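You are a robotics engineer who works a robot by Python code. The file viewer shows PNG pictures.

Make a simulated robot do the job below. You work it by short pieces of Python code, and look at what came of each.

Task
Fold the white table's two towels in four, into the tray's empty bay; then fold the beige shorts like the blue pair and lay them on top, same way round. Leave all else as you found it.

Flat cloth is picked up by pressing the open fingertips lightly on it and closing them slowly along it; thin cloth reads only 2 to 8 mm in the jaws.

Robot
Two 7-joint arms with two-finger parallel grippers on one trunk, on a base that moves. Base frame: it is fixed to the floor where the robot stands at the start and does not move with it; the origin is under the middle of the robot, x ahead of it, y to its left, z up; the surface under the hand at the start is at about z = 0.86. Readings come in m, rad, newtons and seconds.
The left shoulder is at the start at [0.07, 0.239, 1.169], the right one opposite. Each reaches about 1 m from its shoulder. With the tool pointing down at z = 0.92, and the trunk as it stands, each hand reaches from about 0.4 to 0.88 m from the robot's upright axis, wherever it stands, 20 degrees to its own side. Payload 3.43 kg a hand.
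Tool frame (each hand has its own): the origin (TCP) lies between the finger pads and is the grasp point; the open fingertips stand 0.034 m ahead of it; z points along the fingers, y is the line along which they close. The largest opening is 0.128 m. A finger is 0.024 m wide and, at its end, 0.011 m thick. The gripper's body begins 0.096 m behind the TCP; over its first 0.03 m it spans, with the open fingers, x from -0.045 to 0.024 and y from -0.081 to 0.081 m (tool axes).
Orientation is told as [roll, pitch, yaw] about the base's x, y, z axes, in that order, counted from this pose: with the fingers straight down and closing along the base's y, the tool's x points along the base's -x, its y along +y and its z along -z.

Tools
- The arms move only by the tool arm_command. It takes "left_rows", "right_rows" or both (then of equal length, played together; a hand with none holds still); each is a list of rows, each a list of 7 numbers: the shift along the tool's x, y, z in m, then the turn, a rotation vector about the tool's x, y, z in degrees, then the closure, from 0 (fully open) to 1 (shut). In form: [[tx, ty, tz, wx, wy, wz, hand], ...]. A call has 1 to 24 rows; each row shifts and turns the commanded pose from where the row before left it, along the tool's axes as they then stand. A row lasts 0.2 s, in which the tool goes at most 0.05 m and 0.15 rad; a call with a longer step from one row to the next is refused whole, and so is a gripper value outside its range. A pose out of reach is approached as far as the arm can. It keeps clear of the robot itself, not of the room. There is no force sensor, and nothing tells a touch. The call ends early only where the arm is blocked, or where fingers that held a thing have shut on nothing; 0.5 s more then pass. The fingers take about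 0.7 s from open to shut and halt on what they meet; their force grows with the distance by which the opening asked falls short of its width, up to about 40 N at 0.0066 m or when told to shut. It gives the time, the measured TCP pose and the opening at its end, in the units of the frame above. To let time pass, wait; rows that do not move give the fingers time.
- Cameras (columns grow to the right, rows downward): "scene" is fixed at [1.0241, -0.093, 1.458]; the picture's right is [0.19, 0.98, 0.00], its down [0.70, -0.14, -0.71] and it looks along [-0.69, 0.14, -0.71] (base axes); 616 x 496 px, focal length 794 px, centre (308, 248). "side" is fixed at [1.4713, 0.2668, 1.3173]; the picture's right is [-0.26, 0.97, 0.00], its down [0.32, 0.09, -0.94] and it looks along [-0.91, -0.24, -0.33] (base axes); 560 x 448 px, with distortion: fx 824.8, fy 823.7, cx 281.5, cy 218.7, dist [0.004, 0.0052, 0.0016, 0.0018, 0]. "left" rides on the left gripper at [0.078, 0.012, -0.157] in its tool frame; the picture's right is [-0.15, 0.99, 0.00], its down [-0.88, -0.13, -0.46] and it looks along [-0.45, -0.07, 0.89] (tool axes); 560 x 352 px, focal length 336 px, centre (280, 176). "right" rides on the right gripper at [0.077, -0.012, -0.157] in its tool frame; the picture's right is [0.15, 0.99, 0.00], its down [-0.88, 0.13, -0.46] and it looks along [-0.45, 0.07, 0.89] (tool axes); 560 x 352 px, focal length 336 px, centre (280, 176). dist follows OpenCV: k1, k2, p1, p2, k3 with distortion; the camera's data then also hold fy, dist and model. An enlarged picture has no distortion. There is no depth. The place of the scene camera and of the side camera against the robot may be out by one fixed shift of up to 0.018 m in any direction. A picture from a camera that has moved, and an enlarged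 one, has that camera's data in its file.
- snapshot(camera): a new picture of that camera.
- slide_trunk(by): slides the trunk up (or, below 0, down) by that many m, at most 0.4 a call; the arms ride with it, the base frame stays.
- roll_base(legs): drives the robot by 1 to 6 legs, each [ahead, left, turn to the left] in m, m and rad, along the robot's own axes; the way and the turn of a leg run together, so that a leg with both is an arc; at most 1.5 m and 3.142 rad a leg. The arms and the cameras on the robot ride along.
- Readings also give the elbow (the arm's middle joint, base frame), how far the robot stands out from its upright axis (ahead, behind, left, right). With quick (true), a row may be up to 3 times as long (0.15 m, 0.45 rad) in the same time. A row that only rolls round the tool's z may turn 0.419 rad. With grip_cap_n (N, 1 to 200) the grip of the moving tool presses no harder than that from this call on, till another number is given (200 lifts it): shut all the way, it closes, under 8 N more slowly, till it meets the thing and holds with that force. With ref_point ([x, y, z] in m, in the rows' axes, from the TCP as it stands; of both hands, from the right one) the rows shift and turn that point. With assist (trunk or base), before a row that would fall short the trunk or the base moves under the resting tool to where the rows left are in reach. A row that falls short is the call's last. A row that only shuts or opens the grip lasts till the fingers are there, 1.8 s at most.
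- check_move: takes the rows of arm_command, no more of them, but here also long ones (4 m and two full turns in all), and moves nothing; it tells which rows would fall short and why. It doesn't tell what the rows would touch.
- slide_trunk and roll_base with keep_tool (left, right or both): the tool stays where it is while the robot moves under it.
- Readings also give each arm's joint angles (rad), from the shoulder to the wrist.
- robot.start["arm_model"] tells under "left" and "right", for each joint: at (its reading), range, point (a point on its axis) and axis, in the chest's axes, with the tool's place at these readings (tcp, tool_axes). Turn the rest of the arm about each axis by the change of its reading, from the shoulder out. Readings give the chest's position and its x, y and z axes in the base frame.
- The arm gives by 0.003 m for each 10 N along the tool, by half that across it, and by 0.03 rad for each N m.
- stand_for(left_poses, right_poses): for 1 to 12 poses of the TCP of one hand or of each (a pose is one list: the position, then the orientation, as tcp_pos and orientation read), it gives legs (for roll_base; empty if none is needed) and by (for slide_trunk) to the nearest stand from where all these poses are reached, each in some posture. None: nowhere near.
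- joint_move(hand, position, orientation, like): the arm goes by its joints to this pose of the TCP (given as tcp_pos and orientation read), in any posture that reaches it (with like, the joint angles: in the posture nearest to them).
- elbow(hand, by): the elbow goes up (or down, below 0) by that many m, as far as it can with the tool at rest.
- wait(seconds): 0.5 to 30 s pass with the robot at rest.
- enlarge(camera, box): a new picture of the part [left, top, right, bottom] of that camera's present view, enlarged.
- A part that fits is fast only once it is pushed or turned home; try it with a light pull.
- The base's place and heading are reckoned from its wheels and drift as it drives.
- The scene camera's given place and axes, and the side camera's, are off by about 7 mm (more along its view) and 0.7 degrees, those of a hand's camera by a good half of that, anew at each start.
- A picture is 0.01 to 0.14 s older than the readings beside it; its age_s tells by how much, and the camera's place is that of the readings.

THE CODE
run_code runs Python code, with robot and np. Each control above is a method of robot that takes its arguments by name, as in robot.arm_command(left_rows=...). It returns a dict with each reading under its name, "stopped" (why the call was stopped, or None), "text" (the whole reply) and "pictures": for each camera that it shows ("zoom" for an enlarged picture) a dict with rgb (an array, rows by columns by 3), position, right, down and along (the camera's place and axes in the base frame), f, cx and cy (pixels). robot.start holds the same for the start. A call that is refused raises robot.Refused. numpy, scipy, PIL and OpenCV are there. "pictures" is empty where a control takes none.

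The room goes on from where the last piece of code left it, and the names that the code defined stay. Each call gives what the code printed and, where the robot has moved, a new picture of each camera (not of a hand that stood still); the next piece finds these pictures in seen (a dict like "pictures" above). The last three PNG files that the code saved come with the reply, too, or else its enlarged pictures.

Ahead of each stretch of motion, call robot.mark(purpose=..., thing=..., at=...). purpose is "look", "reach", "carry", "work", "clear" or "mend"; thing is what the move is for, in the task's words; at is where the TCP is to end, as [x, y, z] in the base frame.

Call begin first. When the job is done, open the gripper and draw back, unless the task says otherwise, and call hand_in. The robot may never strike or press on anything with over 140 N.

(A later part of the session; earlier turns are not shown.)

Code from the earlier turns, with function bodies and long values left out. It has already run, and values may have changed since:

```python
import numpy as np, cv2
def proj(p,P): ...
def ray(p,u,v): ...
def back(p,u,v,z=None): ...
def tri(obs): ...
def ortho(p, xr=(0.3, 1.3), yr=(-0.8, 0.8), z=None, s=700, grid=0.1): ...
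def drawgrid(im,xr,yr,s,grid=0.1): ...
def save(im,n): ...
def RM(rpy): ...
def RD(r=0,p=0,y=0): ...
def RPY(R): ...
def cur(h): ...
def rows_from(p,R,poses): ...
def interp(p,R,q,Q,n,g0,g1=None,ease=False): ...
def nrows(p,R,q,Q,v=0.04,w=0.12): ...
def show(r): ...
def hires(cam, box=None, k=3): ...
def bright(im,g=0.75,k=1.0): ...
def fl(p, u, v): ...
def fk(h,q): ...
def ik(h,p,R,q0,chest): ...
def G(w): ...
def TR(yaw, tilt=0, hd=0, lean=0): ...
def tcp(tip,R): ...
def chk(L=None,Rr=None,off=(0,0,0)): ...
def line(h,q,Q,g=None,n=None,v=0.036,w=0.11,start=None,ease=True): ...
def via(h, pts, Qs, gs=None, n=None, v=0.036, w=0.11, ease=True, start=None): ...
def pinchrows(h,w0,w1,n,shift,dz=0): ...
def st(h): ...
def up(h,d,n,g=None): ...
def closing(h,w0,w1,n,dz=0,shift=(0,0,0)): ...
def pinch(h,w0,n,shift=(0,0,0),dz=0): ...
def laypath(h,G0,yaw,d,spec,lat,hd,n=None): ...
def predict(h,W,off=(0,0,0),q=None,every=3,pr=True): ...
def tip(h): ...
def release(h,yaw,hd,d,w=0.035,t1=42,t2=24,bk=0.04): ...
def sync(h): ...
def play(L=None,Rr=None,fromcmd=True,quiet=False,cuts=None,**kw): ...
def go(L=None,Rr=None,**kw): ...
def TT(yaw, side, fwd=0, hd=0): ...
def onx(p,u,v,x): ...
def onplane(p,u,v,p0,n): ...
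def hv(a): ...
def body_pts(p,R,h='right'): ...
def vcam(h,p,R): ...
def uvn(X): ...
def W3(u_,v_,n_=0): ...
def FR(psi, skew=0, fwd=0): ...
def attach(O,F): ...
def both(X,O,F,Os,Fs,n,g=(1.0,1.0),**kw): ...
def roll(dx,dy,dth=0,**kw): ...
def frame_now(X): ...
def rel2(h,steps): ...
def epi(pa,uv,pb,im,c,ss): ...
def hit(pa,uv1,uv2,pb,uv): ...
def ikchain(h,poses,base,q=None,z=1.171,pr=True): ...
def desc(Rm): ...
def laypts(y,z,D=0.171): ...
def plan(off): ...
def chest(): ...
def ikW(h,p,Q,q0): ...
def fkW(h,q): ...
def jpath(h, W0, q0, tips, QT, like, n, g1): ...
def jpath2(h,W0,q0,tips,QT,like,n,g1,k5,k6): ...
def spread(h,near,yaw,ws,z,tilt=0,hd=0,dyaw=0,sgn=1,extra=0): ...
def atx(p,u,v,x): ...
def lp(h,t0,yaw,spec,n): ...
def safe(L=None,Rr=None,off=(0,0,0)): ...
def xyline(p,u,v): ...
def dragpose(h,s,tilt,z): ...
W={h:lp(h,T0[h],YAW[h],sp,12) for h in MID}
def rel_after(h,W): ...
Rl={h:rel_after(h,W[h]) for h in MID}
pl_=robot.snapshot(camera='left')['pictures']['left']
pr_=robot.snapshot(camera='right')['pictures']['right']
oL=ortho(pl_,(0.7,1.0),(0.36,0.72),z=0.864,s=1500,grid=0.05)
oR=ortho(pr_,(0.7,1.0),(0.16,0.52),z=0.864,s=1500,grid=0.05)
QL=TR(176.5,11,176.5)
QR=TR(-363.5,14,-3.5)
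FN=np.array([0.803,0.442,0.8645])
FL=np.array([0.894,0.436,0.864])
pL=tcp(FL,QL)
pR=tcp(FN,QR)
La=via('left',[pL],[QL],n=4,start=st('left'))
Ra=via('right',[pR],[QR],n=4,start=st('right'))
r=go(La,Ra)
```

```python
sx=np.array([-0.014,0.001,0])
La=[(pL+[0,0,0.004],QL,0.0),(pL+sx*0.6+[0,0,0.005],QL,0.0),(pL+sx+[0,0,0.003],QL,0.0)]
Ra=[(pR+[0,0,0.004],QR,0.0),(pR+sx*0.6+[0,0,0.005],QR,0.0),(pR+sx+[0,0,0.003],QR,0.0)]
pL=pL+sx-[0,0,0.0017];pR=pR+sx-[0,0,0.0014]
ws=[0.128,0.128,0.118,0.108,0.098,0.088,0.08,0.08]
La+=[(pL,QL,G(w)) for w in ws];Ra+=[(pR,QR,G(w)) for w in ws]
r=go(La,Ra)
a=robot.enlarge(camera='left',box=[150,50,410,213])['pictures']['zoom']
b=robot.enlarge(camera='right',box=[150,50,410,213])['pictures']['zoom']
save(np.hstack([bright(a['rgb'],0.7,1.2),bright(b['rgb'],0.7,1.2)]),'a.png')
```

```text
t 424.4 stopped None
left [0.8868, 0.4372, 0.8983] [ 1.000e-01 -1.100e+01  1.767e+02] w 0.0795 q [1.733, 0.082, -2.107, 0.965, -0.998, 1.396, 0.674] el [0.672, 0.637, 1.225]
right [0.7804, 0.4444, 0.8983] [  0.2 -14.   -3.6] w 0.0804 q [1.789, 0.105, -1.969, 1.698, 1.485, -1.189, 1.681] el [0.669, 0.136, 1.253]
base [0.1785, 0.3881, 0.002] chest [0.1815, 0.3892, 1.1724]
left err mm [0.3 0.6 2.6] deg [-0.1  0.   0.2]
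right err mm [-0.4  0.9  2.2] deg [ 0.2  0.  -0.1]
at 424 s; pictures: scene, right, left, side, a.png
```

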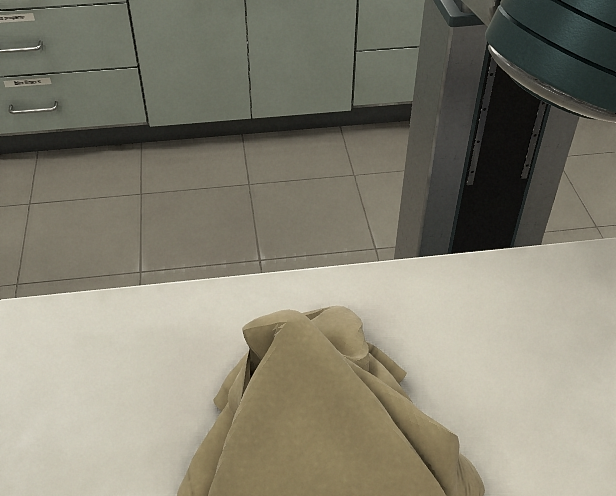

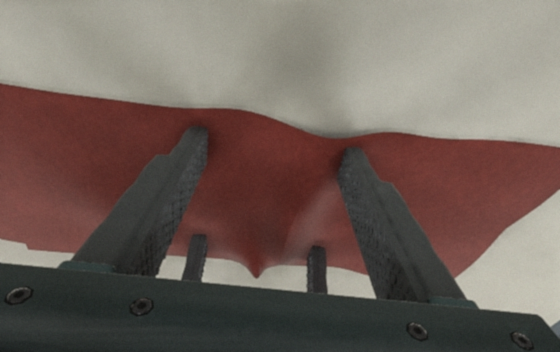

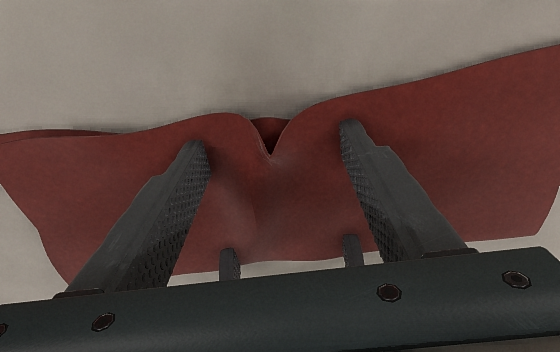

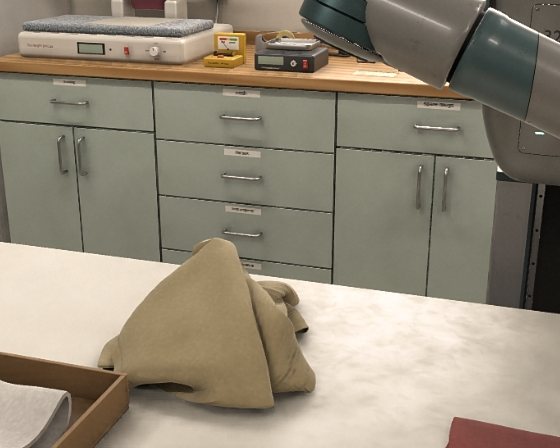

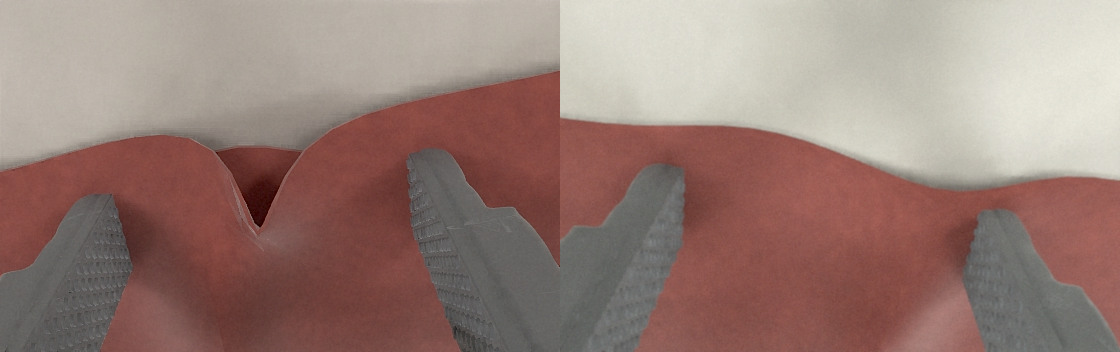

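```python
robot.mark(purpose='mend',thing='red towel',at=[float(v) for v in pR])
ws=[0.092,0.104,0.116,0.126]
La=[(pL,QL,G(w)) for w in ws]+[(pL+[0,0,0.006],QL,G(0.126)),(pL+[0,0,0.012],QL,G(0.126))]
Ra=[(pR,QR,G(w)) for w in ws]+[(pR,QR,G(0.126))]*2
r=go(La,Ra)
a=robot.enlarge(camera='left',box=[100,30,460,256])['pictures']['zoom']
b=robot.enlarge(camera='right',box=[100,30,460,256])['pictures']['zoom']
save(np.hstack([bright(a['rgb'],0.7,1.2),bright(b['rgb'],0.7,1.2)]),'a.png')
```

```text
t 436.2 stopped None
left [0.8865, 0.437, 0.908] [  0.  -11.  176.7] w 0.1257 q [1.747, 0.087, -2.101, 0.976, -0.997, 1.407, 0.681] el [0.671, 0.639, 1.232]
right [0.7804, 0.4434, 0.8982] [  0.  -13.9  -3.5] w 0.1257 q [1.789, 0.105, -1.969, 1.698, 1.487, -1.192, 1.677] el [0.669, 0.136, 1.253]
base [0.1785, 0.3881, 0.002] chest [0.1824, 0.3889, 1.1724]
left err mm [0.  0.4 0.3] deg [0.  0.  0.2]
right err mm [-0.4 -0.1  2.1] deg [0.  0.1 0. ]
at 436 s; pictures: scene, right, left, side, a.png
```

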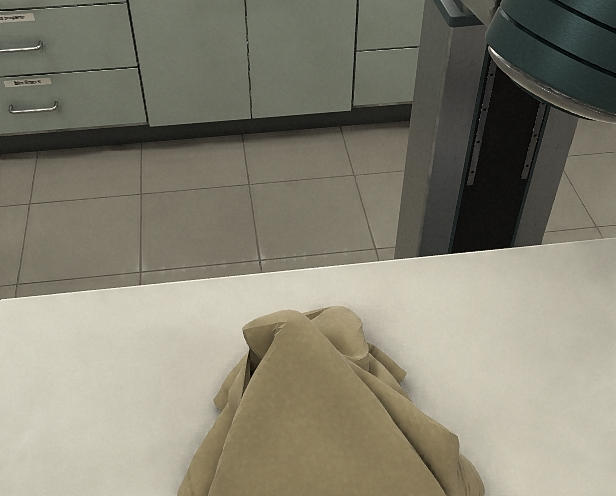

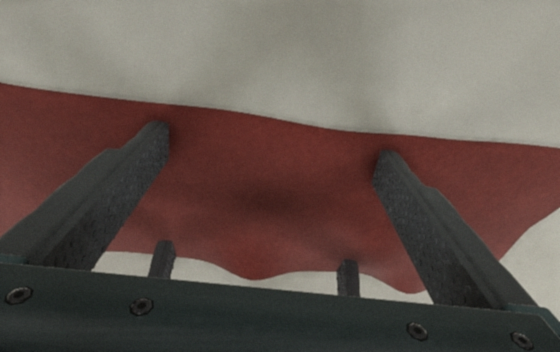

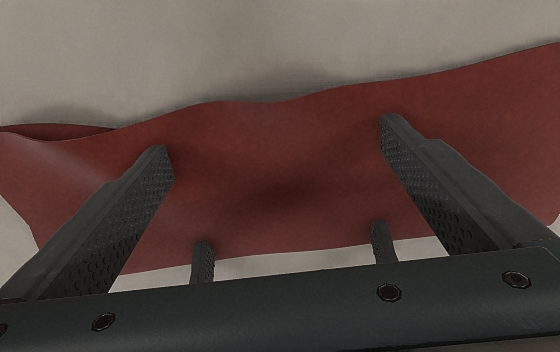

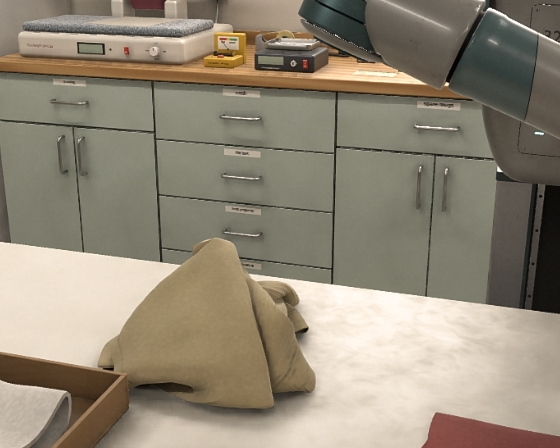

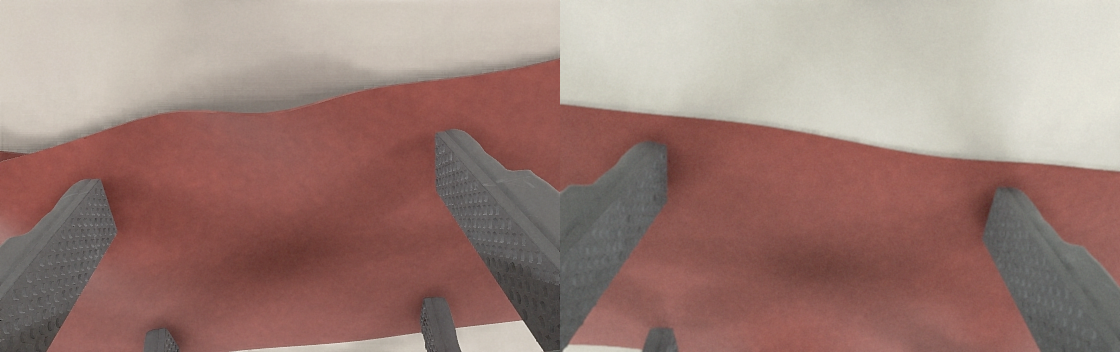

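```python
robot.mark(purpose='work',thing='red towel',at=[float(v) for v in pR])
Ra=[(pR,QR,G(w)) for w in[0.114,0.102,0.09,0.078,0.066,0.054,0.044,0.044]]
r=go(None,Ra)
def two(box=[100,30,460,256]):
    a=robot.enlarge(camera='left',box=box)['pictures']['zoom']; b=robot.enlarge(camera='right',box=box)['pictures']['zoom']
    save(np.hstack([bright(a['rgb'],0.7,1.2),bright(b['rgb'],0.7,1.2)]),'a.png'); return a,b
a,b=two()
```

```text
t 439.9 stopped None
left [0.8865, 0.4373, 0.9082] [  0.  -11.  176.6] w 0.1257 q [1.747, 0.086, -2.1, 0.974, -0.997, 1.408, 0.679] el [0.671, 0.639, 1.232]
right [0.7808, 0.4444, 0.8983] [  0.4 -14.2  -3.5] w 0.0438 q [1.794, 0.105, -1.976, 1.703, 1.482, -1.18, 1.684] el [0.669, 0.136, 1.255]
base [0.1785, 0.3881, 0.002] chest [0.1822, 0.3892, 1.1724]
right err mm [0.  0.9 2.2] deg [ 0.4 -0.2  0.1]
at 440 s; pictures: scene, right, side, a.png
```

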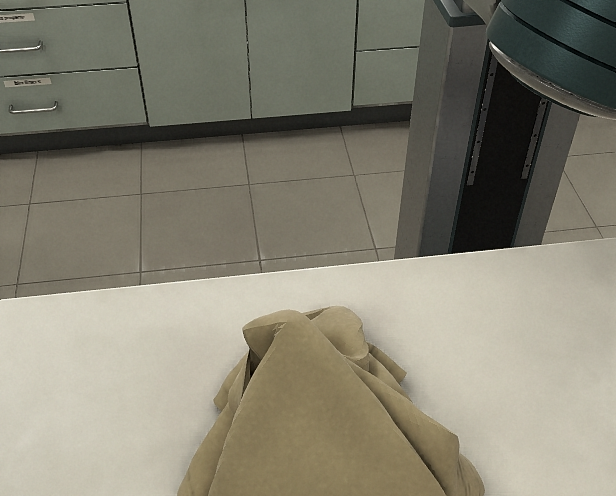

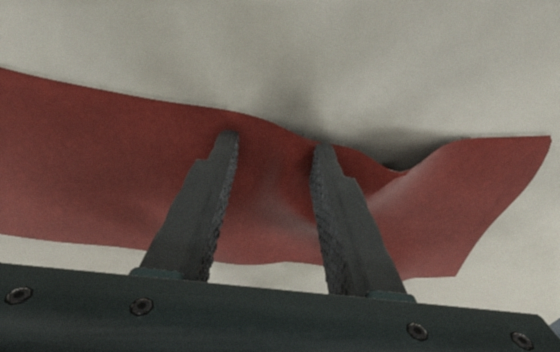

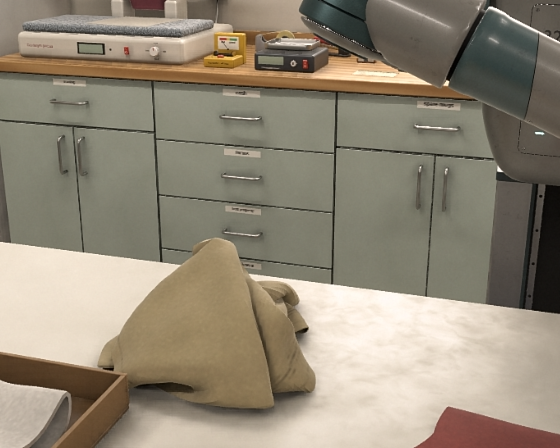

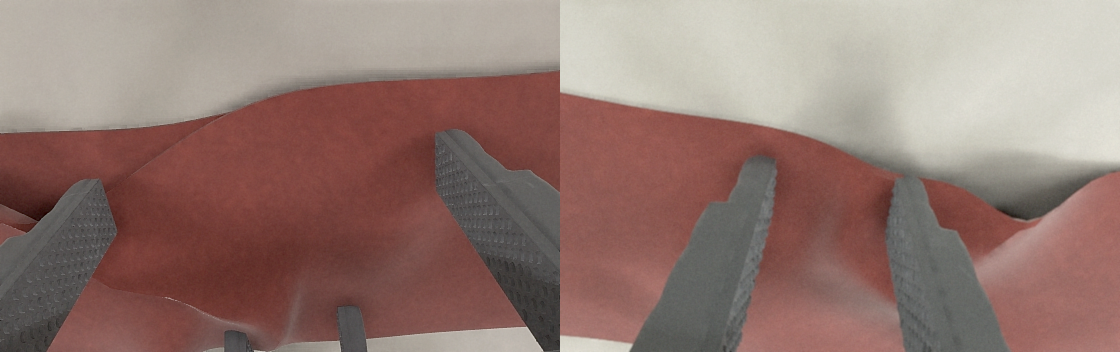

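```python
HL=hires('left',[0,0,560,310],k=2); HRr=hires('right',[0,20,560,320],k=2)
save(bright(HL['rgb'],0.7,1.15),'hl.png'); save(bright(HRr['rgb'],0.7,1.1),'hr.png')
oL=ortho(HL,(0.7,0.98),(0.2,0.7),z=0.864,s=1500,grid=0.05); oR=ortho(HRr,(0.7,0.98),(0.2,0.7),z=0.864,s=1500,grid=0.05)
save(bright(np.vstack([oL,oR]),0.75,1.1),'o.png')
```

```text
at 440 s; pictures: hl.png, hr.png, o.png
```

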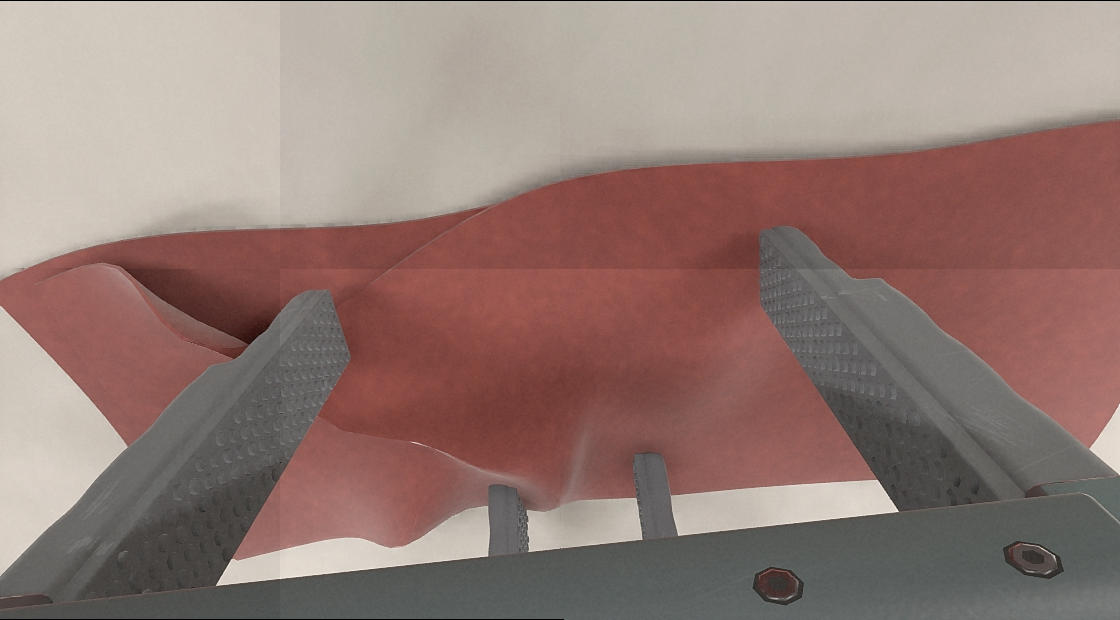

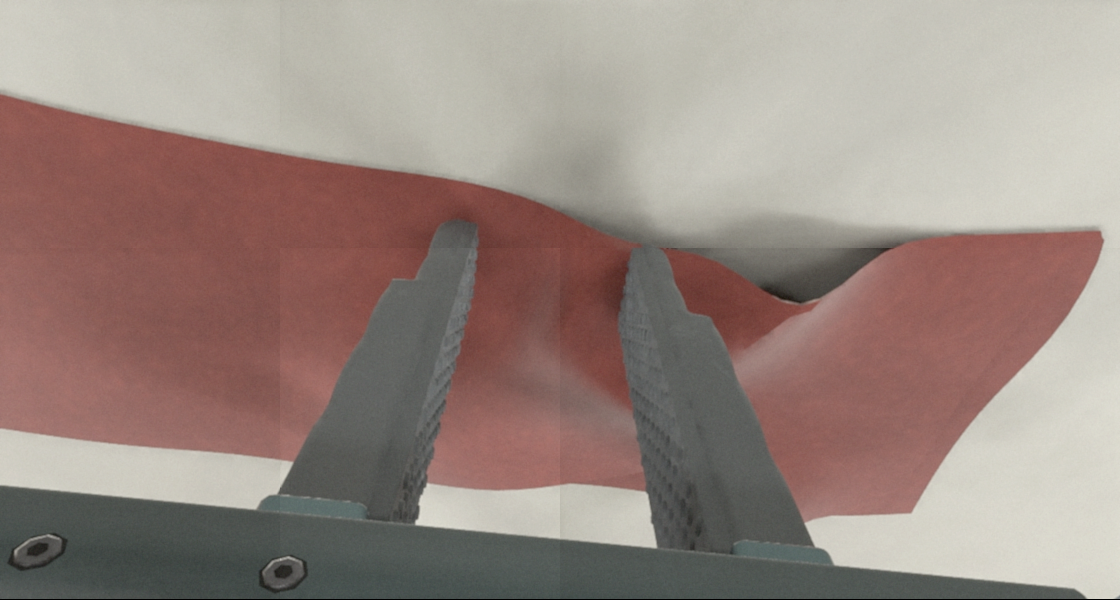

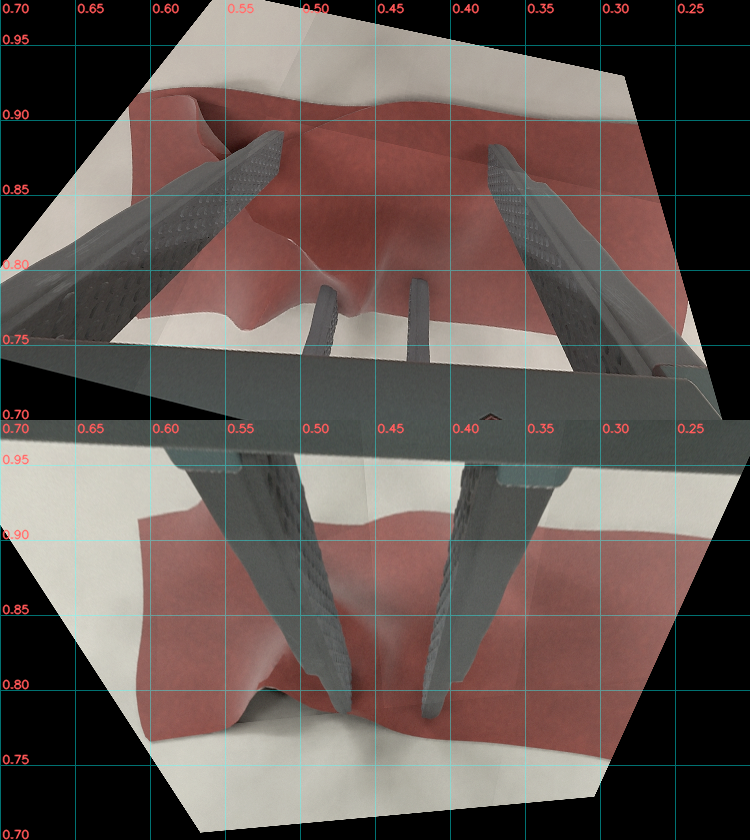

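```python
robot.mark(purpose='mend',thing='red towel',at=[float(v) for v in pR])
Ra=[(pR,QR,G(w)) for w in[0.056,0.068,0.08,0.092,0.104,0.116,0.126]]+[(pR+[0,0,0.008],QR,G(0.126)),(pR+[0,0,0.03],QR,G(0.126)),(pR+[-0.005,0,0.055],QR,G(0.126))]
La=[(pL+[0,0,0.012+0.007*i],QL,G(0.126)) for i in range(1,7)]
r=go(La,Ra)
def orth2(xr=(0.7,0.98),yr=(0.18,0.7),z=0.864):
    a=robot.snapshot(camera='left')['pictures']['left'];b=robot.snapshot(camera='right')['pictures']['right']
    save(bright(np.vstack([ortho(a,xr,yr,z=z,s=1500,grid=0.05),ortho(b,xr,yr,z=z,s=1500,grid=0.05)]),0.75,1.1),'o.png')
orth2()
```

```text
t 442.6 stopped None
left [0.8875, 0.4371, 0.9499] [  0.  -11.  176.6] w 0.1257 q [1.799, 0.091, -2.077, 0.976, -0.977, 1.463, 0.681] el [0.668, 0.641, 1.255]
right [0.776, 0.4439, 0.952] [  0.1 -13.8  -3.7] w 0.1257 q [1.873, 0.119, -1.925, 1.719, 1.576, -1.234, 1.655] el [0.661, 0.13, 1.29]
base [0.1785, 0.3881, 0.002] chest [0.1827, 0.389, 1.1731]
left err mm [1.  0.5 0.2] deg [0.  0.  0.1]
right err mm [0.2 0.4 0.9] deg [ 0.1  0.2 -0.2]
at 443 s; pictures: scene, right, left, side, o.png
```

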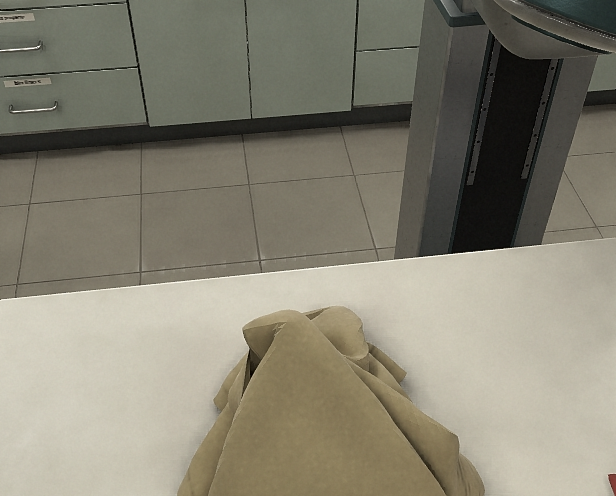

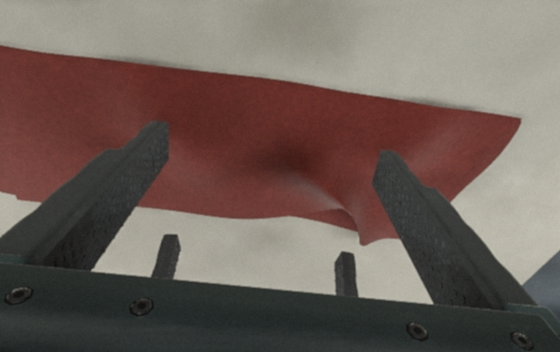

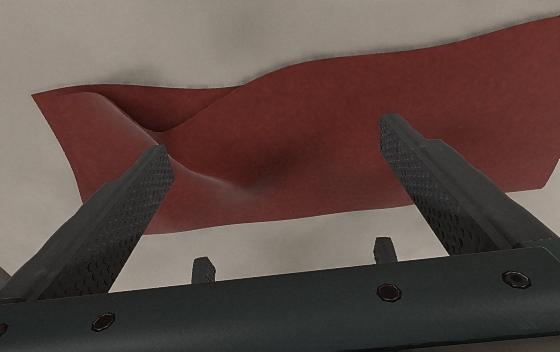

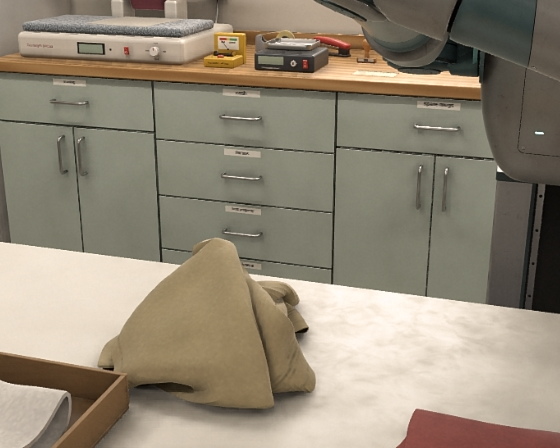

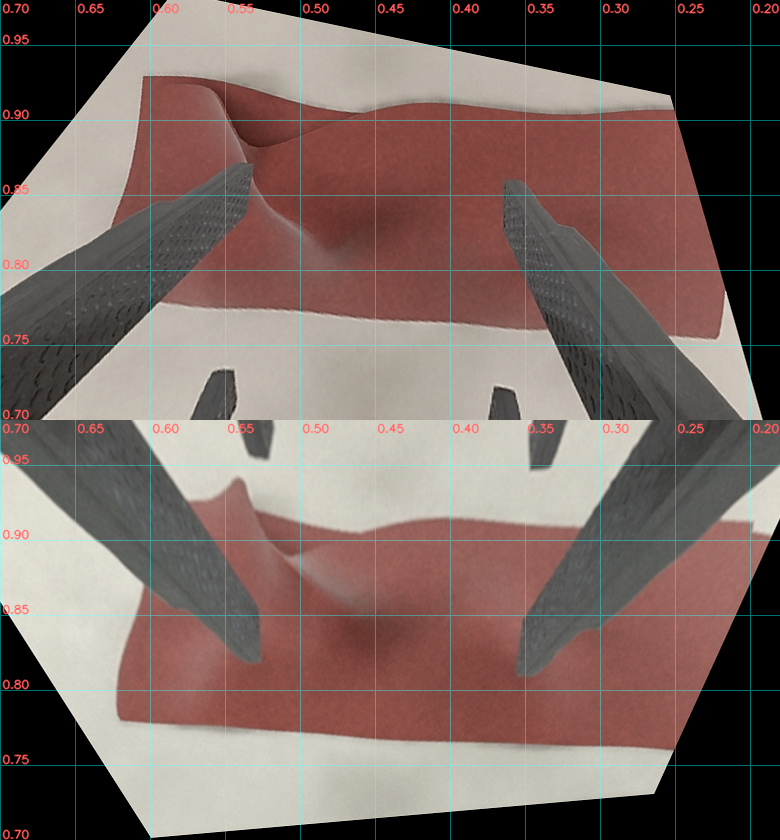

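```python
QL=TR(177.5,12,177.5);QR=TR(-363.5,14,-3.5)
FL=np.array([0.878,0.406,0.8585]);FN=np.array([0.790,0.413,0.8615])
pL=tcp(FL,QL);pR=tcp(FN,QR)
La=via('left',[pL+[0,0,0.025],pL],[QL,QL],n=6,start=st('left'));Ra=via('right',[pR+[0,0,0.025],pR],[QR,QR],n=6,start=st('right'))
ws=[0.118,0.110,0.102,0.094,0.094]
La+=[(pL,QL,G(w)) for w in ws];Ra+=[(pR,QR,G(w)) for w in ws]
robot.mark(purpose='work',thing='red towel',at=[float(v) for v in pL])
r=go(La,Ra)
a,b=two()
```

```text
t 446.0 stopped None
left [0.8858, 0.405, 0.8981] [  0.  -11.8 177.6] w 0.0933 q [1.707, 0.012, -2.08, 0.876, -0.991, 1.436, 0.689] el [0.673, 0.607, 1.214]
right [0.7811, 0.414, 0.8982] [  0.1 -14.1  -3.8] w 0.0939 q [1.806, 0.166, -1.995, 1.751, 1.475, -1.171, 1.676] el [0.666, 0.11, 1.258]
base [0.1785, 0.3881, 0.002] chest [0.1806, 0.3886, 1.1716]
left err mm [ 0.7 -0.7  6.3] deg [-0.  -0.2  0.1]
right err mm [-0.7  0.5  3.7] deg [ 0.1 -0.1 -0.3]
at 446 s; pictures: scene, right, left, side, a.png
```

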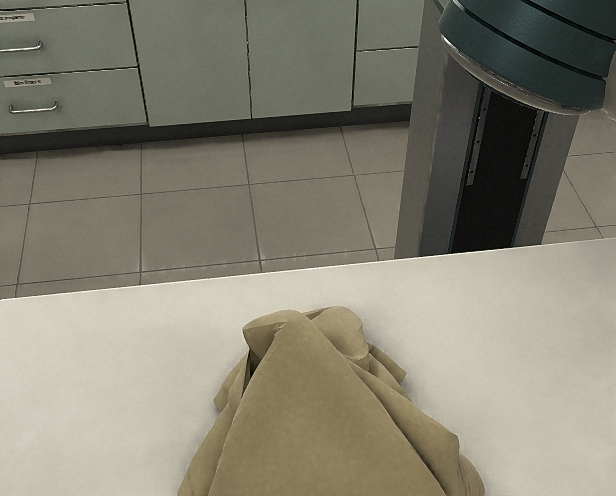

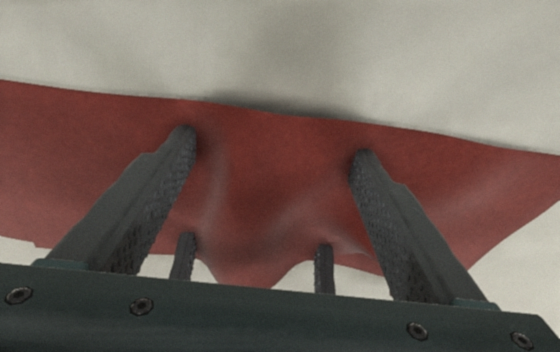

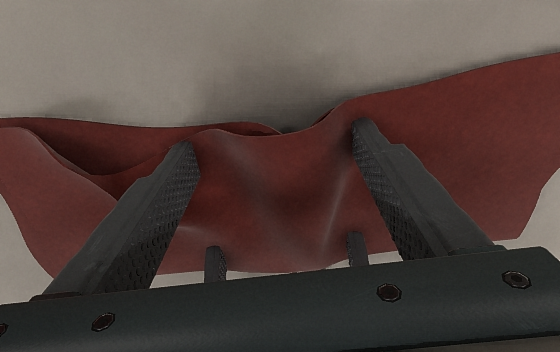

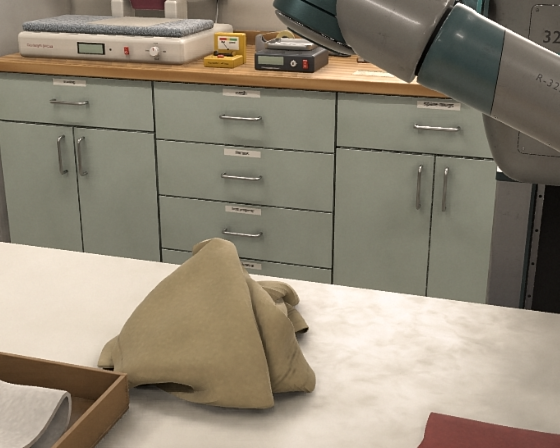

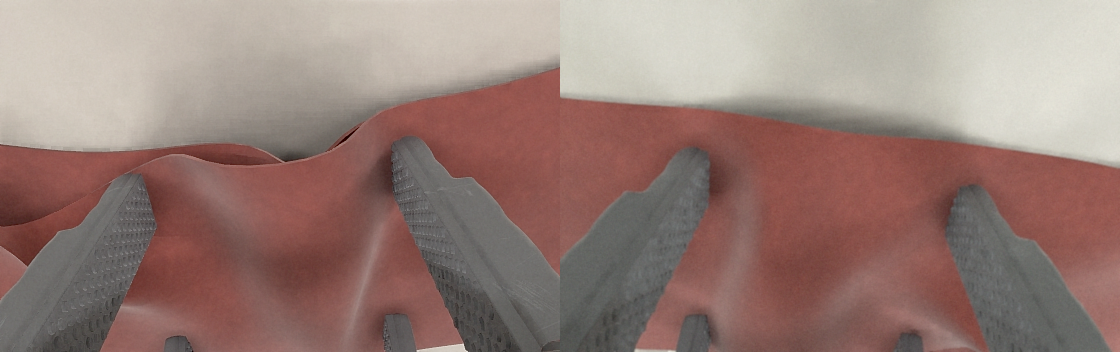

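```python
ws=[0.086,0.078,0.070,0.062,0.054,0.054]
r=go([(pL,QL,G(w)) for w in ws],[(pR,QR,G(w)) for w in ws])
a,b=two([150,60,410,223])
```

```text
t 448.1 stopped None
left [0.886, 0.4049, 0.8981] [  0.  -11.8 177.7] w 0.0522 q [1.705, 0.012, -2.08, 0.874, -0.991, 1.436, 0.689] el [0.673, 0.607, 1.214]
right [0.7808, 0.4139, 0.8982] [  0.1 -14.3  -3.7] w 0.0519 q [1.806, 0.166, -1.995, 1.754, 1.471, -1.171, 1.679] el [0.666, 0.109, 1.259]
base [0.1785, 0.3881, 0.002] chest [0.1806, 0.3887, 1.1717]
left err mm [ 0.9 -0.8  6.3] deg [-0.  -0.2  0.2]
right err mm [-1.   0.4  3.7] deg [ 0.1 -0.3 -0.2]
at 448 s; pictures: scene, right, left, side, a.png
```

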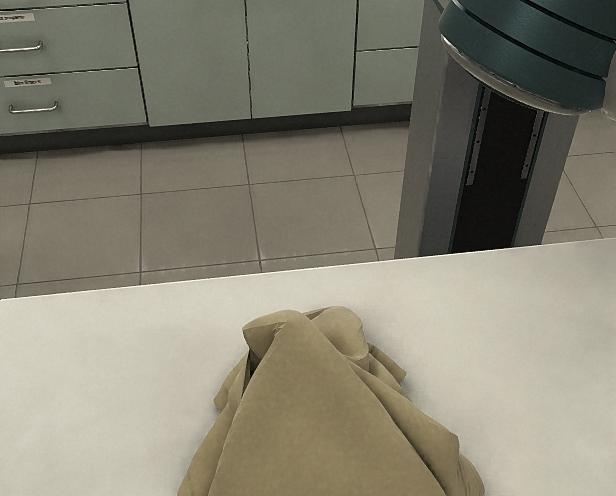

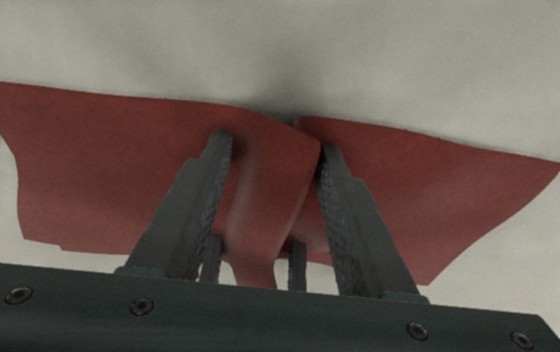

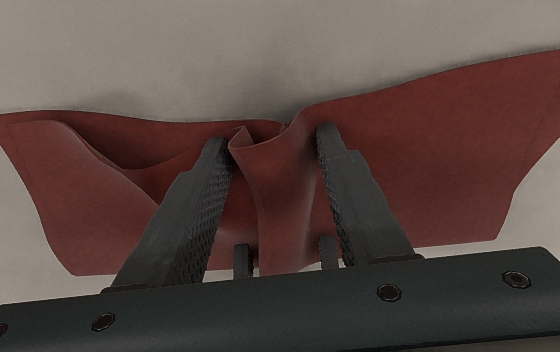

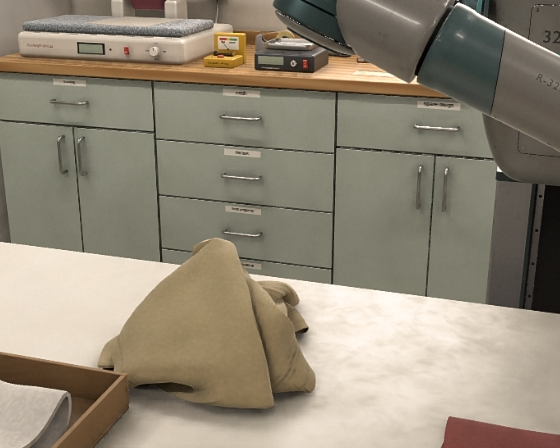

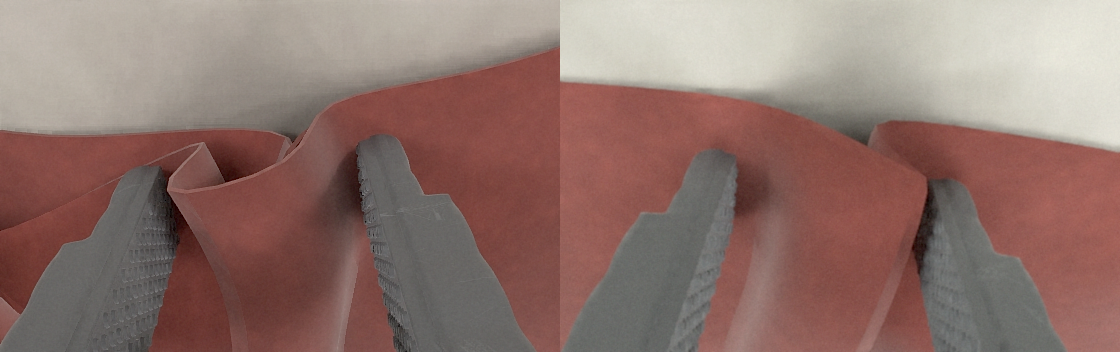

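```python
r=go([(pL,QL,1.0)],[(pR,QR,1.0)])
a,b=two([180,70,380,196])
```

```text
t 450.5 stopped None
left [0.8848, 0.4033, 0.8987] [ 1.000e-01 -1.180e+01  1.772e+02] w 0.0045 q [1.705, 0.012, -2.077, 0.878, -0.993, 1.438, 0.684] el [0.673, 0.606, 1.214]
right [0.7813, 0.4139, 0.8992] [  0.2 -14.3  -3.7] w 0.0153 q [1.805, 0.168, -1.99, 1.752, 1.471, -1.173, 1.676] el [0.666, 0.109, 1.258]
base [0.1785, 0.3881, 0.002] chest [0.1801, 0.3882, 1.1717]
left err mm [-0.3 -2.4  6.9] deg [-0.1 -0.2 -0.3]
right err mm [-0.5  0.4  4.7] deg [ 0.2 -0.3 -0.2]
at 451 s; pictures: scene, right, left, side, a.png
```

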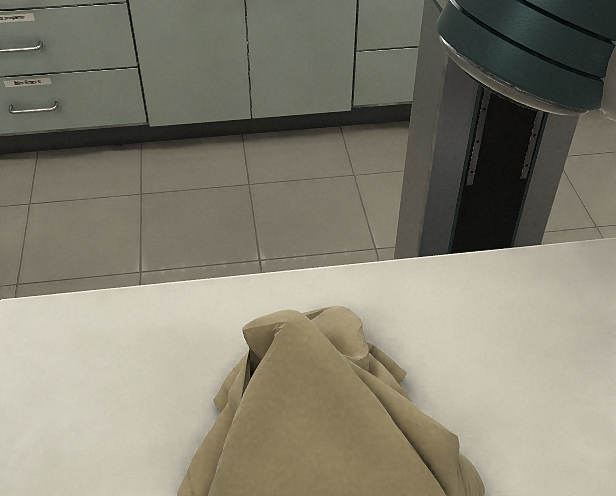

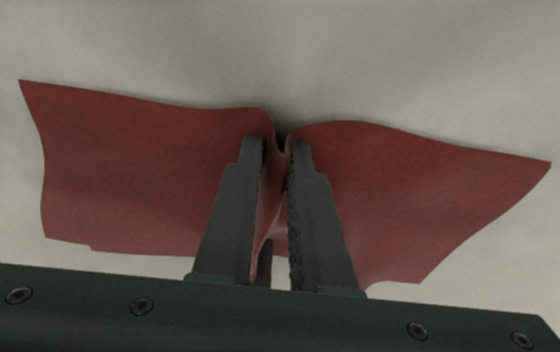

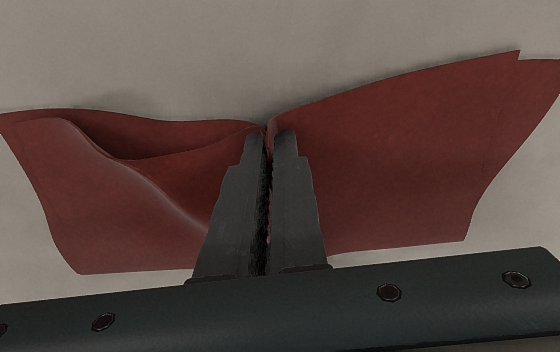

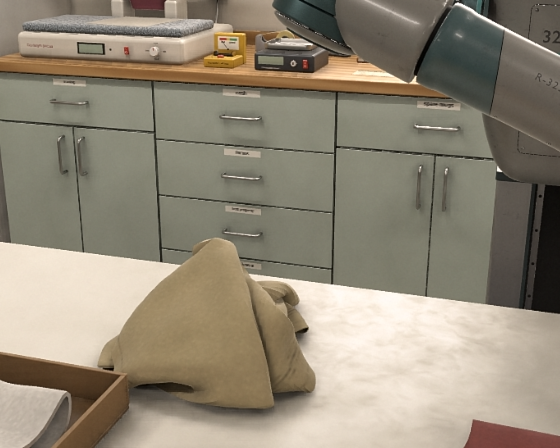

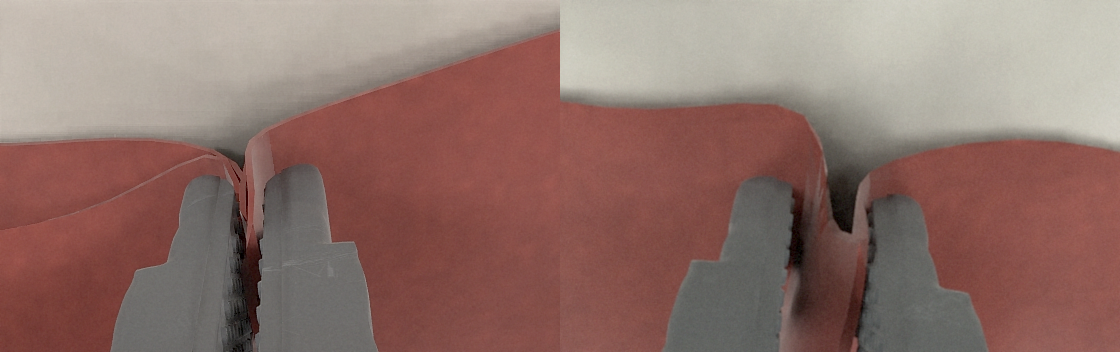

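```python
La=[(pL+[0,0,0.006],QL,1.0),(pL+[0,0,0.016],QL,1.0),(pL+[0,0,0.03],QL,1.0),(pL+[0,0,0.043],QL,1.0)]
Ra=[(pR+[0,0,0.004],QR,1.0),(pR+[0,0,0.013],QR,1.0),(pR+[0,0,0.027],QR,1.0),(pR+[0,0,0.04],QR,1.0)]
r=go(La,Ra)
a,b=two([150,50,410,213])
```

```text
t 451.8 stopped None
left [0.8852, 0.4059, 0.9352] [-1.000e-01 -1.200e+01  1.775e+02] w 0.0045 q [1.758, 0.024, -2.058, 0.897, -0.977, 1.485, 0.7] el [0.67, 0.612, 1.237]
right [0.7821, 0.4134, 0.9363] [  0.3 -14.   -3.8] w 0.0069 q [1.852, 0.185, -1.944, 1.761, 1.532, -1.216, 1.646] el [0.661, 0.102, 1.2791]
base [0.1785, 0.3882, 0.002] chest [0.1826, 0.3888, 1.1715]
left err mm [0.1 0.2 0.4] deg [ 0.1 -0.  -0. ]
right err mm [ 0.3 -0.1  1.8] deg [ 0.3  0.  -0.2]
at 452 s; pictures: scene, right, left, side, a.png
```

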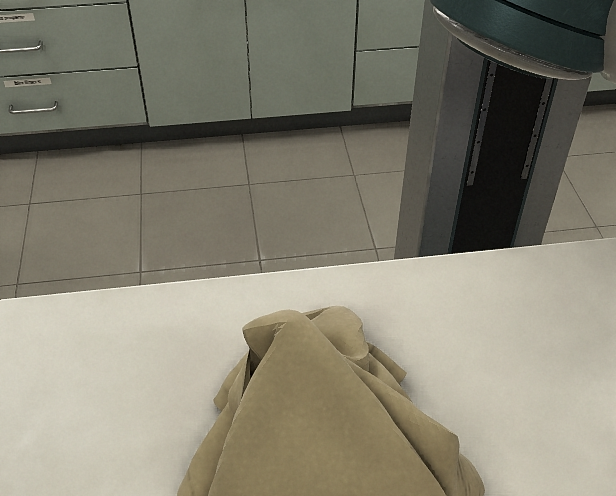

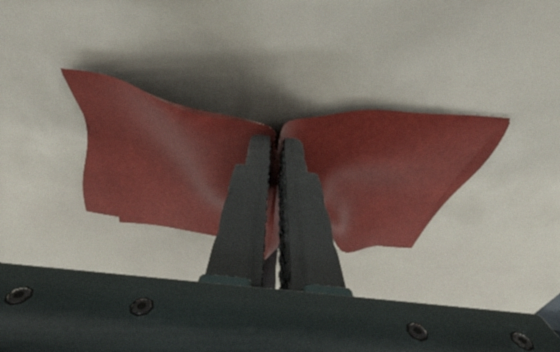

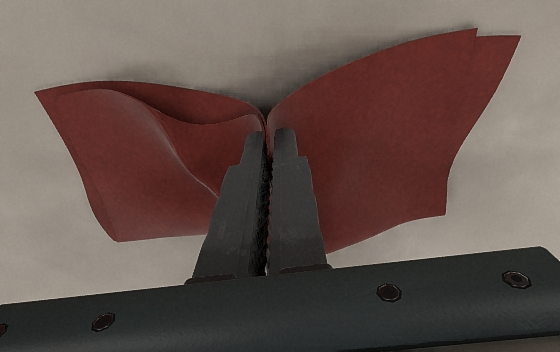

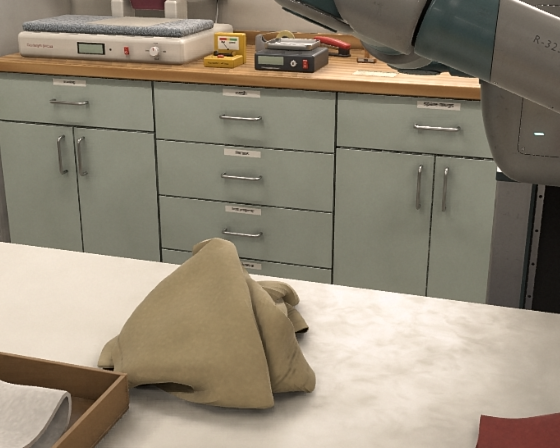

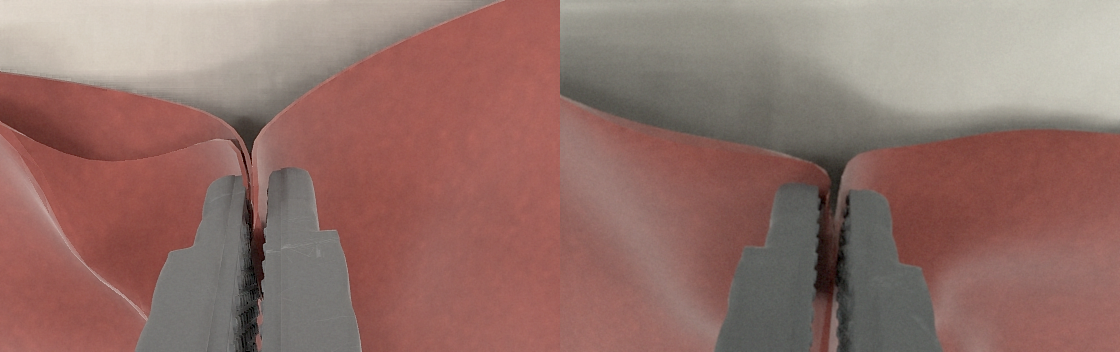

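```python
O=(tip('left')+tip('right'))/2; F=FR(-4); X=attach(O,F); print(O,tip('left')-tip('right'))
O2=np.array([1.0,0.37,1.13]);F2=FR(88,0,28)
La,Ra=both(X,O,F,[O+[-0.003,0,0.07],O+[-0.008,0,0.165],np.array([0.88,0.39,1.12]),O2],[F,FR(6),FR(52,0,8),F2],n=22)
safe(La,Ra);chk(La,Ra)
```

```text
[0.834  0.4095 0.9015] [ 0.088 -0.007  0.   ]
left lowest elbow [0.67 0.61 1.25] end [0.61 0.67 1.4 ] maxerr 0.0 
  qmin [ 1.78  0.03 -2.27  0.86 -0.96  0.86  0.71] 
  qmax [ 2.2   0.23 -2.    1.18 -0.74  1.68  2.28]
right lowest elbow [0.66 0.1  1.29] end [0.64 0.03 1.3 ] maxerr 0.0 
  qmin [ 1.88  0.19 -1.92  1.26  1.57 -1.44 -0.68] 
  qmax [ 2.05  0.39 -1.63  1.76  1.79 -1.24  1.63]
every row is in reach
at 452 s; pictures: scene, side
```

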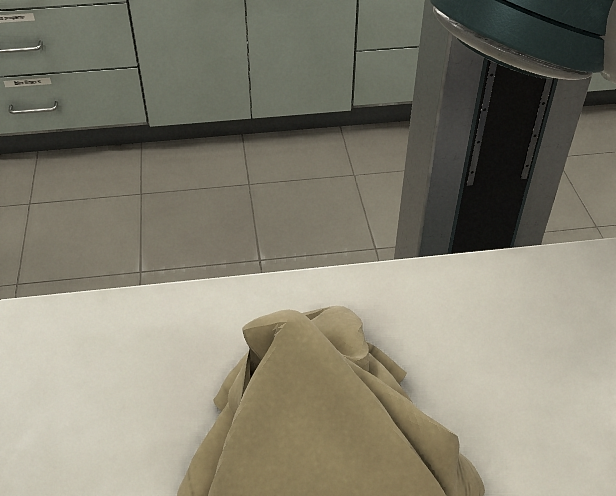

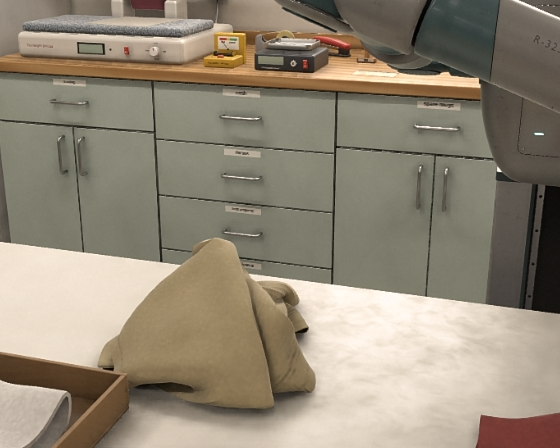

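```python
O2=np.array([1.0,0.372,1.12]);F2=FR(88,0,28)
La,Ra=both(X,O,F,[O+[-0.003,0,0.07],O+[-0.008,0,0.165],np.array([0.88,0.39,1.112]),O2],[F,FR(6),FR(52,0,8),F2],n=22)
robot.mark(purpose='work',thing='red towel',at=[float(v) for v in La[-1][0]])
r=go(La,Ra)
a,b=two([130,0,430,189])
```

```text
t 456.8 stopped None
left [0.9861, 0.4242, 1.1503] [ 28.4 -11.2 -96.9] w 0.0045 q [2.171, 0.19, -2.217, 1.197, -1.005, 0.88, 2.313] el [0.608, 0.685, 1.397]
right [0.9827, 0.3191, 1.1508] [-29.1 -12.5  94.9] w 0.0039 q [1.904, 0.38, -1.653, 1.281, 1.604, -1.204, -0.661] el [0.636, 0.022, 1.304]
base [0.1785, 0.3881, 0.002] chest [0.1826, 0.3884, 1.1721]
left err mm [-0.3  0.5  0.8] deg [ 0.1  0.2 -0.5]
right err mm [ 0.3 -1.1  1.8] deg [ 0.4 -0.4 -0.3]
at 458 s; pictures: scene, right, left, side, a.png
```

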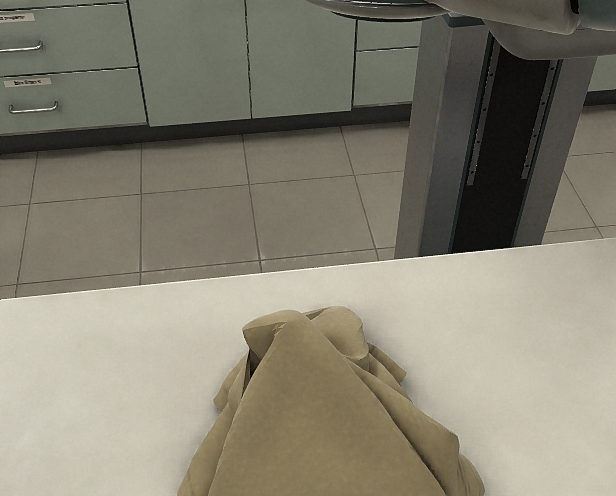

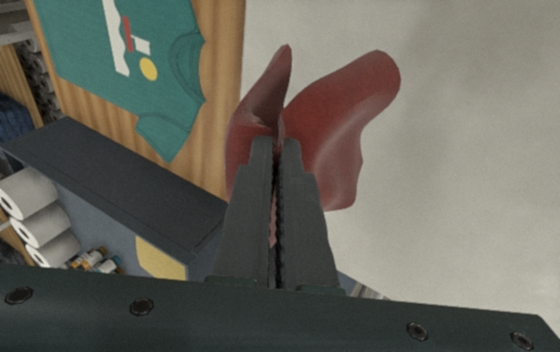

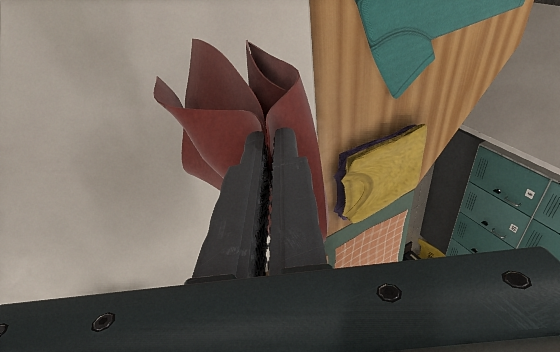

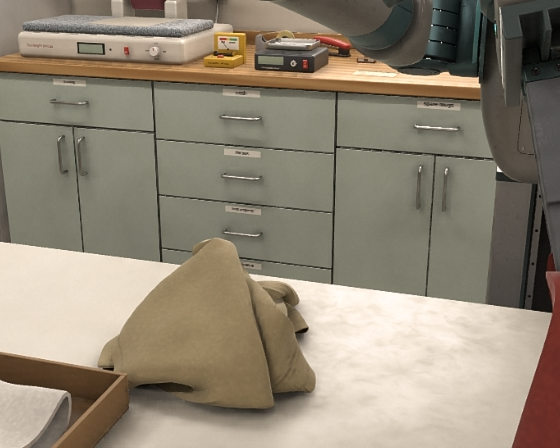

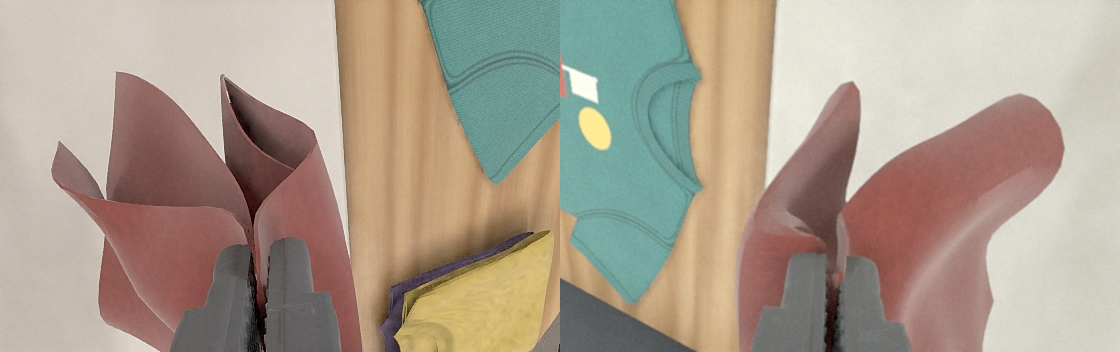

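```python
robot.mark(purpose='carry',thing='red towel',at=[0.985,-0.12,1.15])
r=roll(0.0,-0.547,0.0)
O,F=frame_now(X); print(O,F.round(2))
```

```text
t 462.3 stopped None
left [0.9865, -0.1246, 1.1501] [ 28.3 -11.1 -96.8] w 0.0045 q [2.169, 0.19, -2.217, 1.196, -1.005, 0.881, 2.311] el [0.608, 0.137, 1.396]
right [0.983, -0.2299, 1.1505] [-29.1 -12.6  95. ] w 0.0039 q [1.904, 0.379, -1.653, 1.279, 1.604, -1.204, -0.66] el [0.637, -0.525, 1.304]
base [0.1758, -0.1631, 0.001] chest [0.1827, -0.1628, 1.1721]
[ 1.00028442 -0.17681416  1.1197315 ] [[ 0.03  0.88  0.47]
 [ 1.   -0.03 -0.01]
 [ 0.    0.47 -0.88]]
at 463 s; pictures: scene, right, left, side
```

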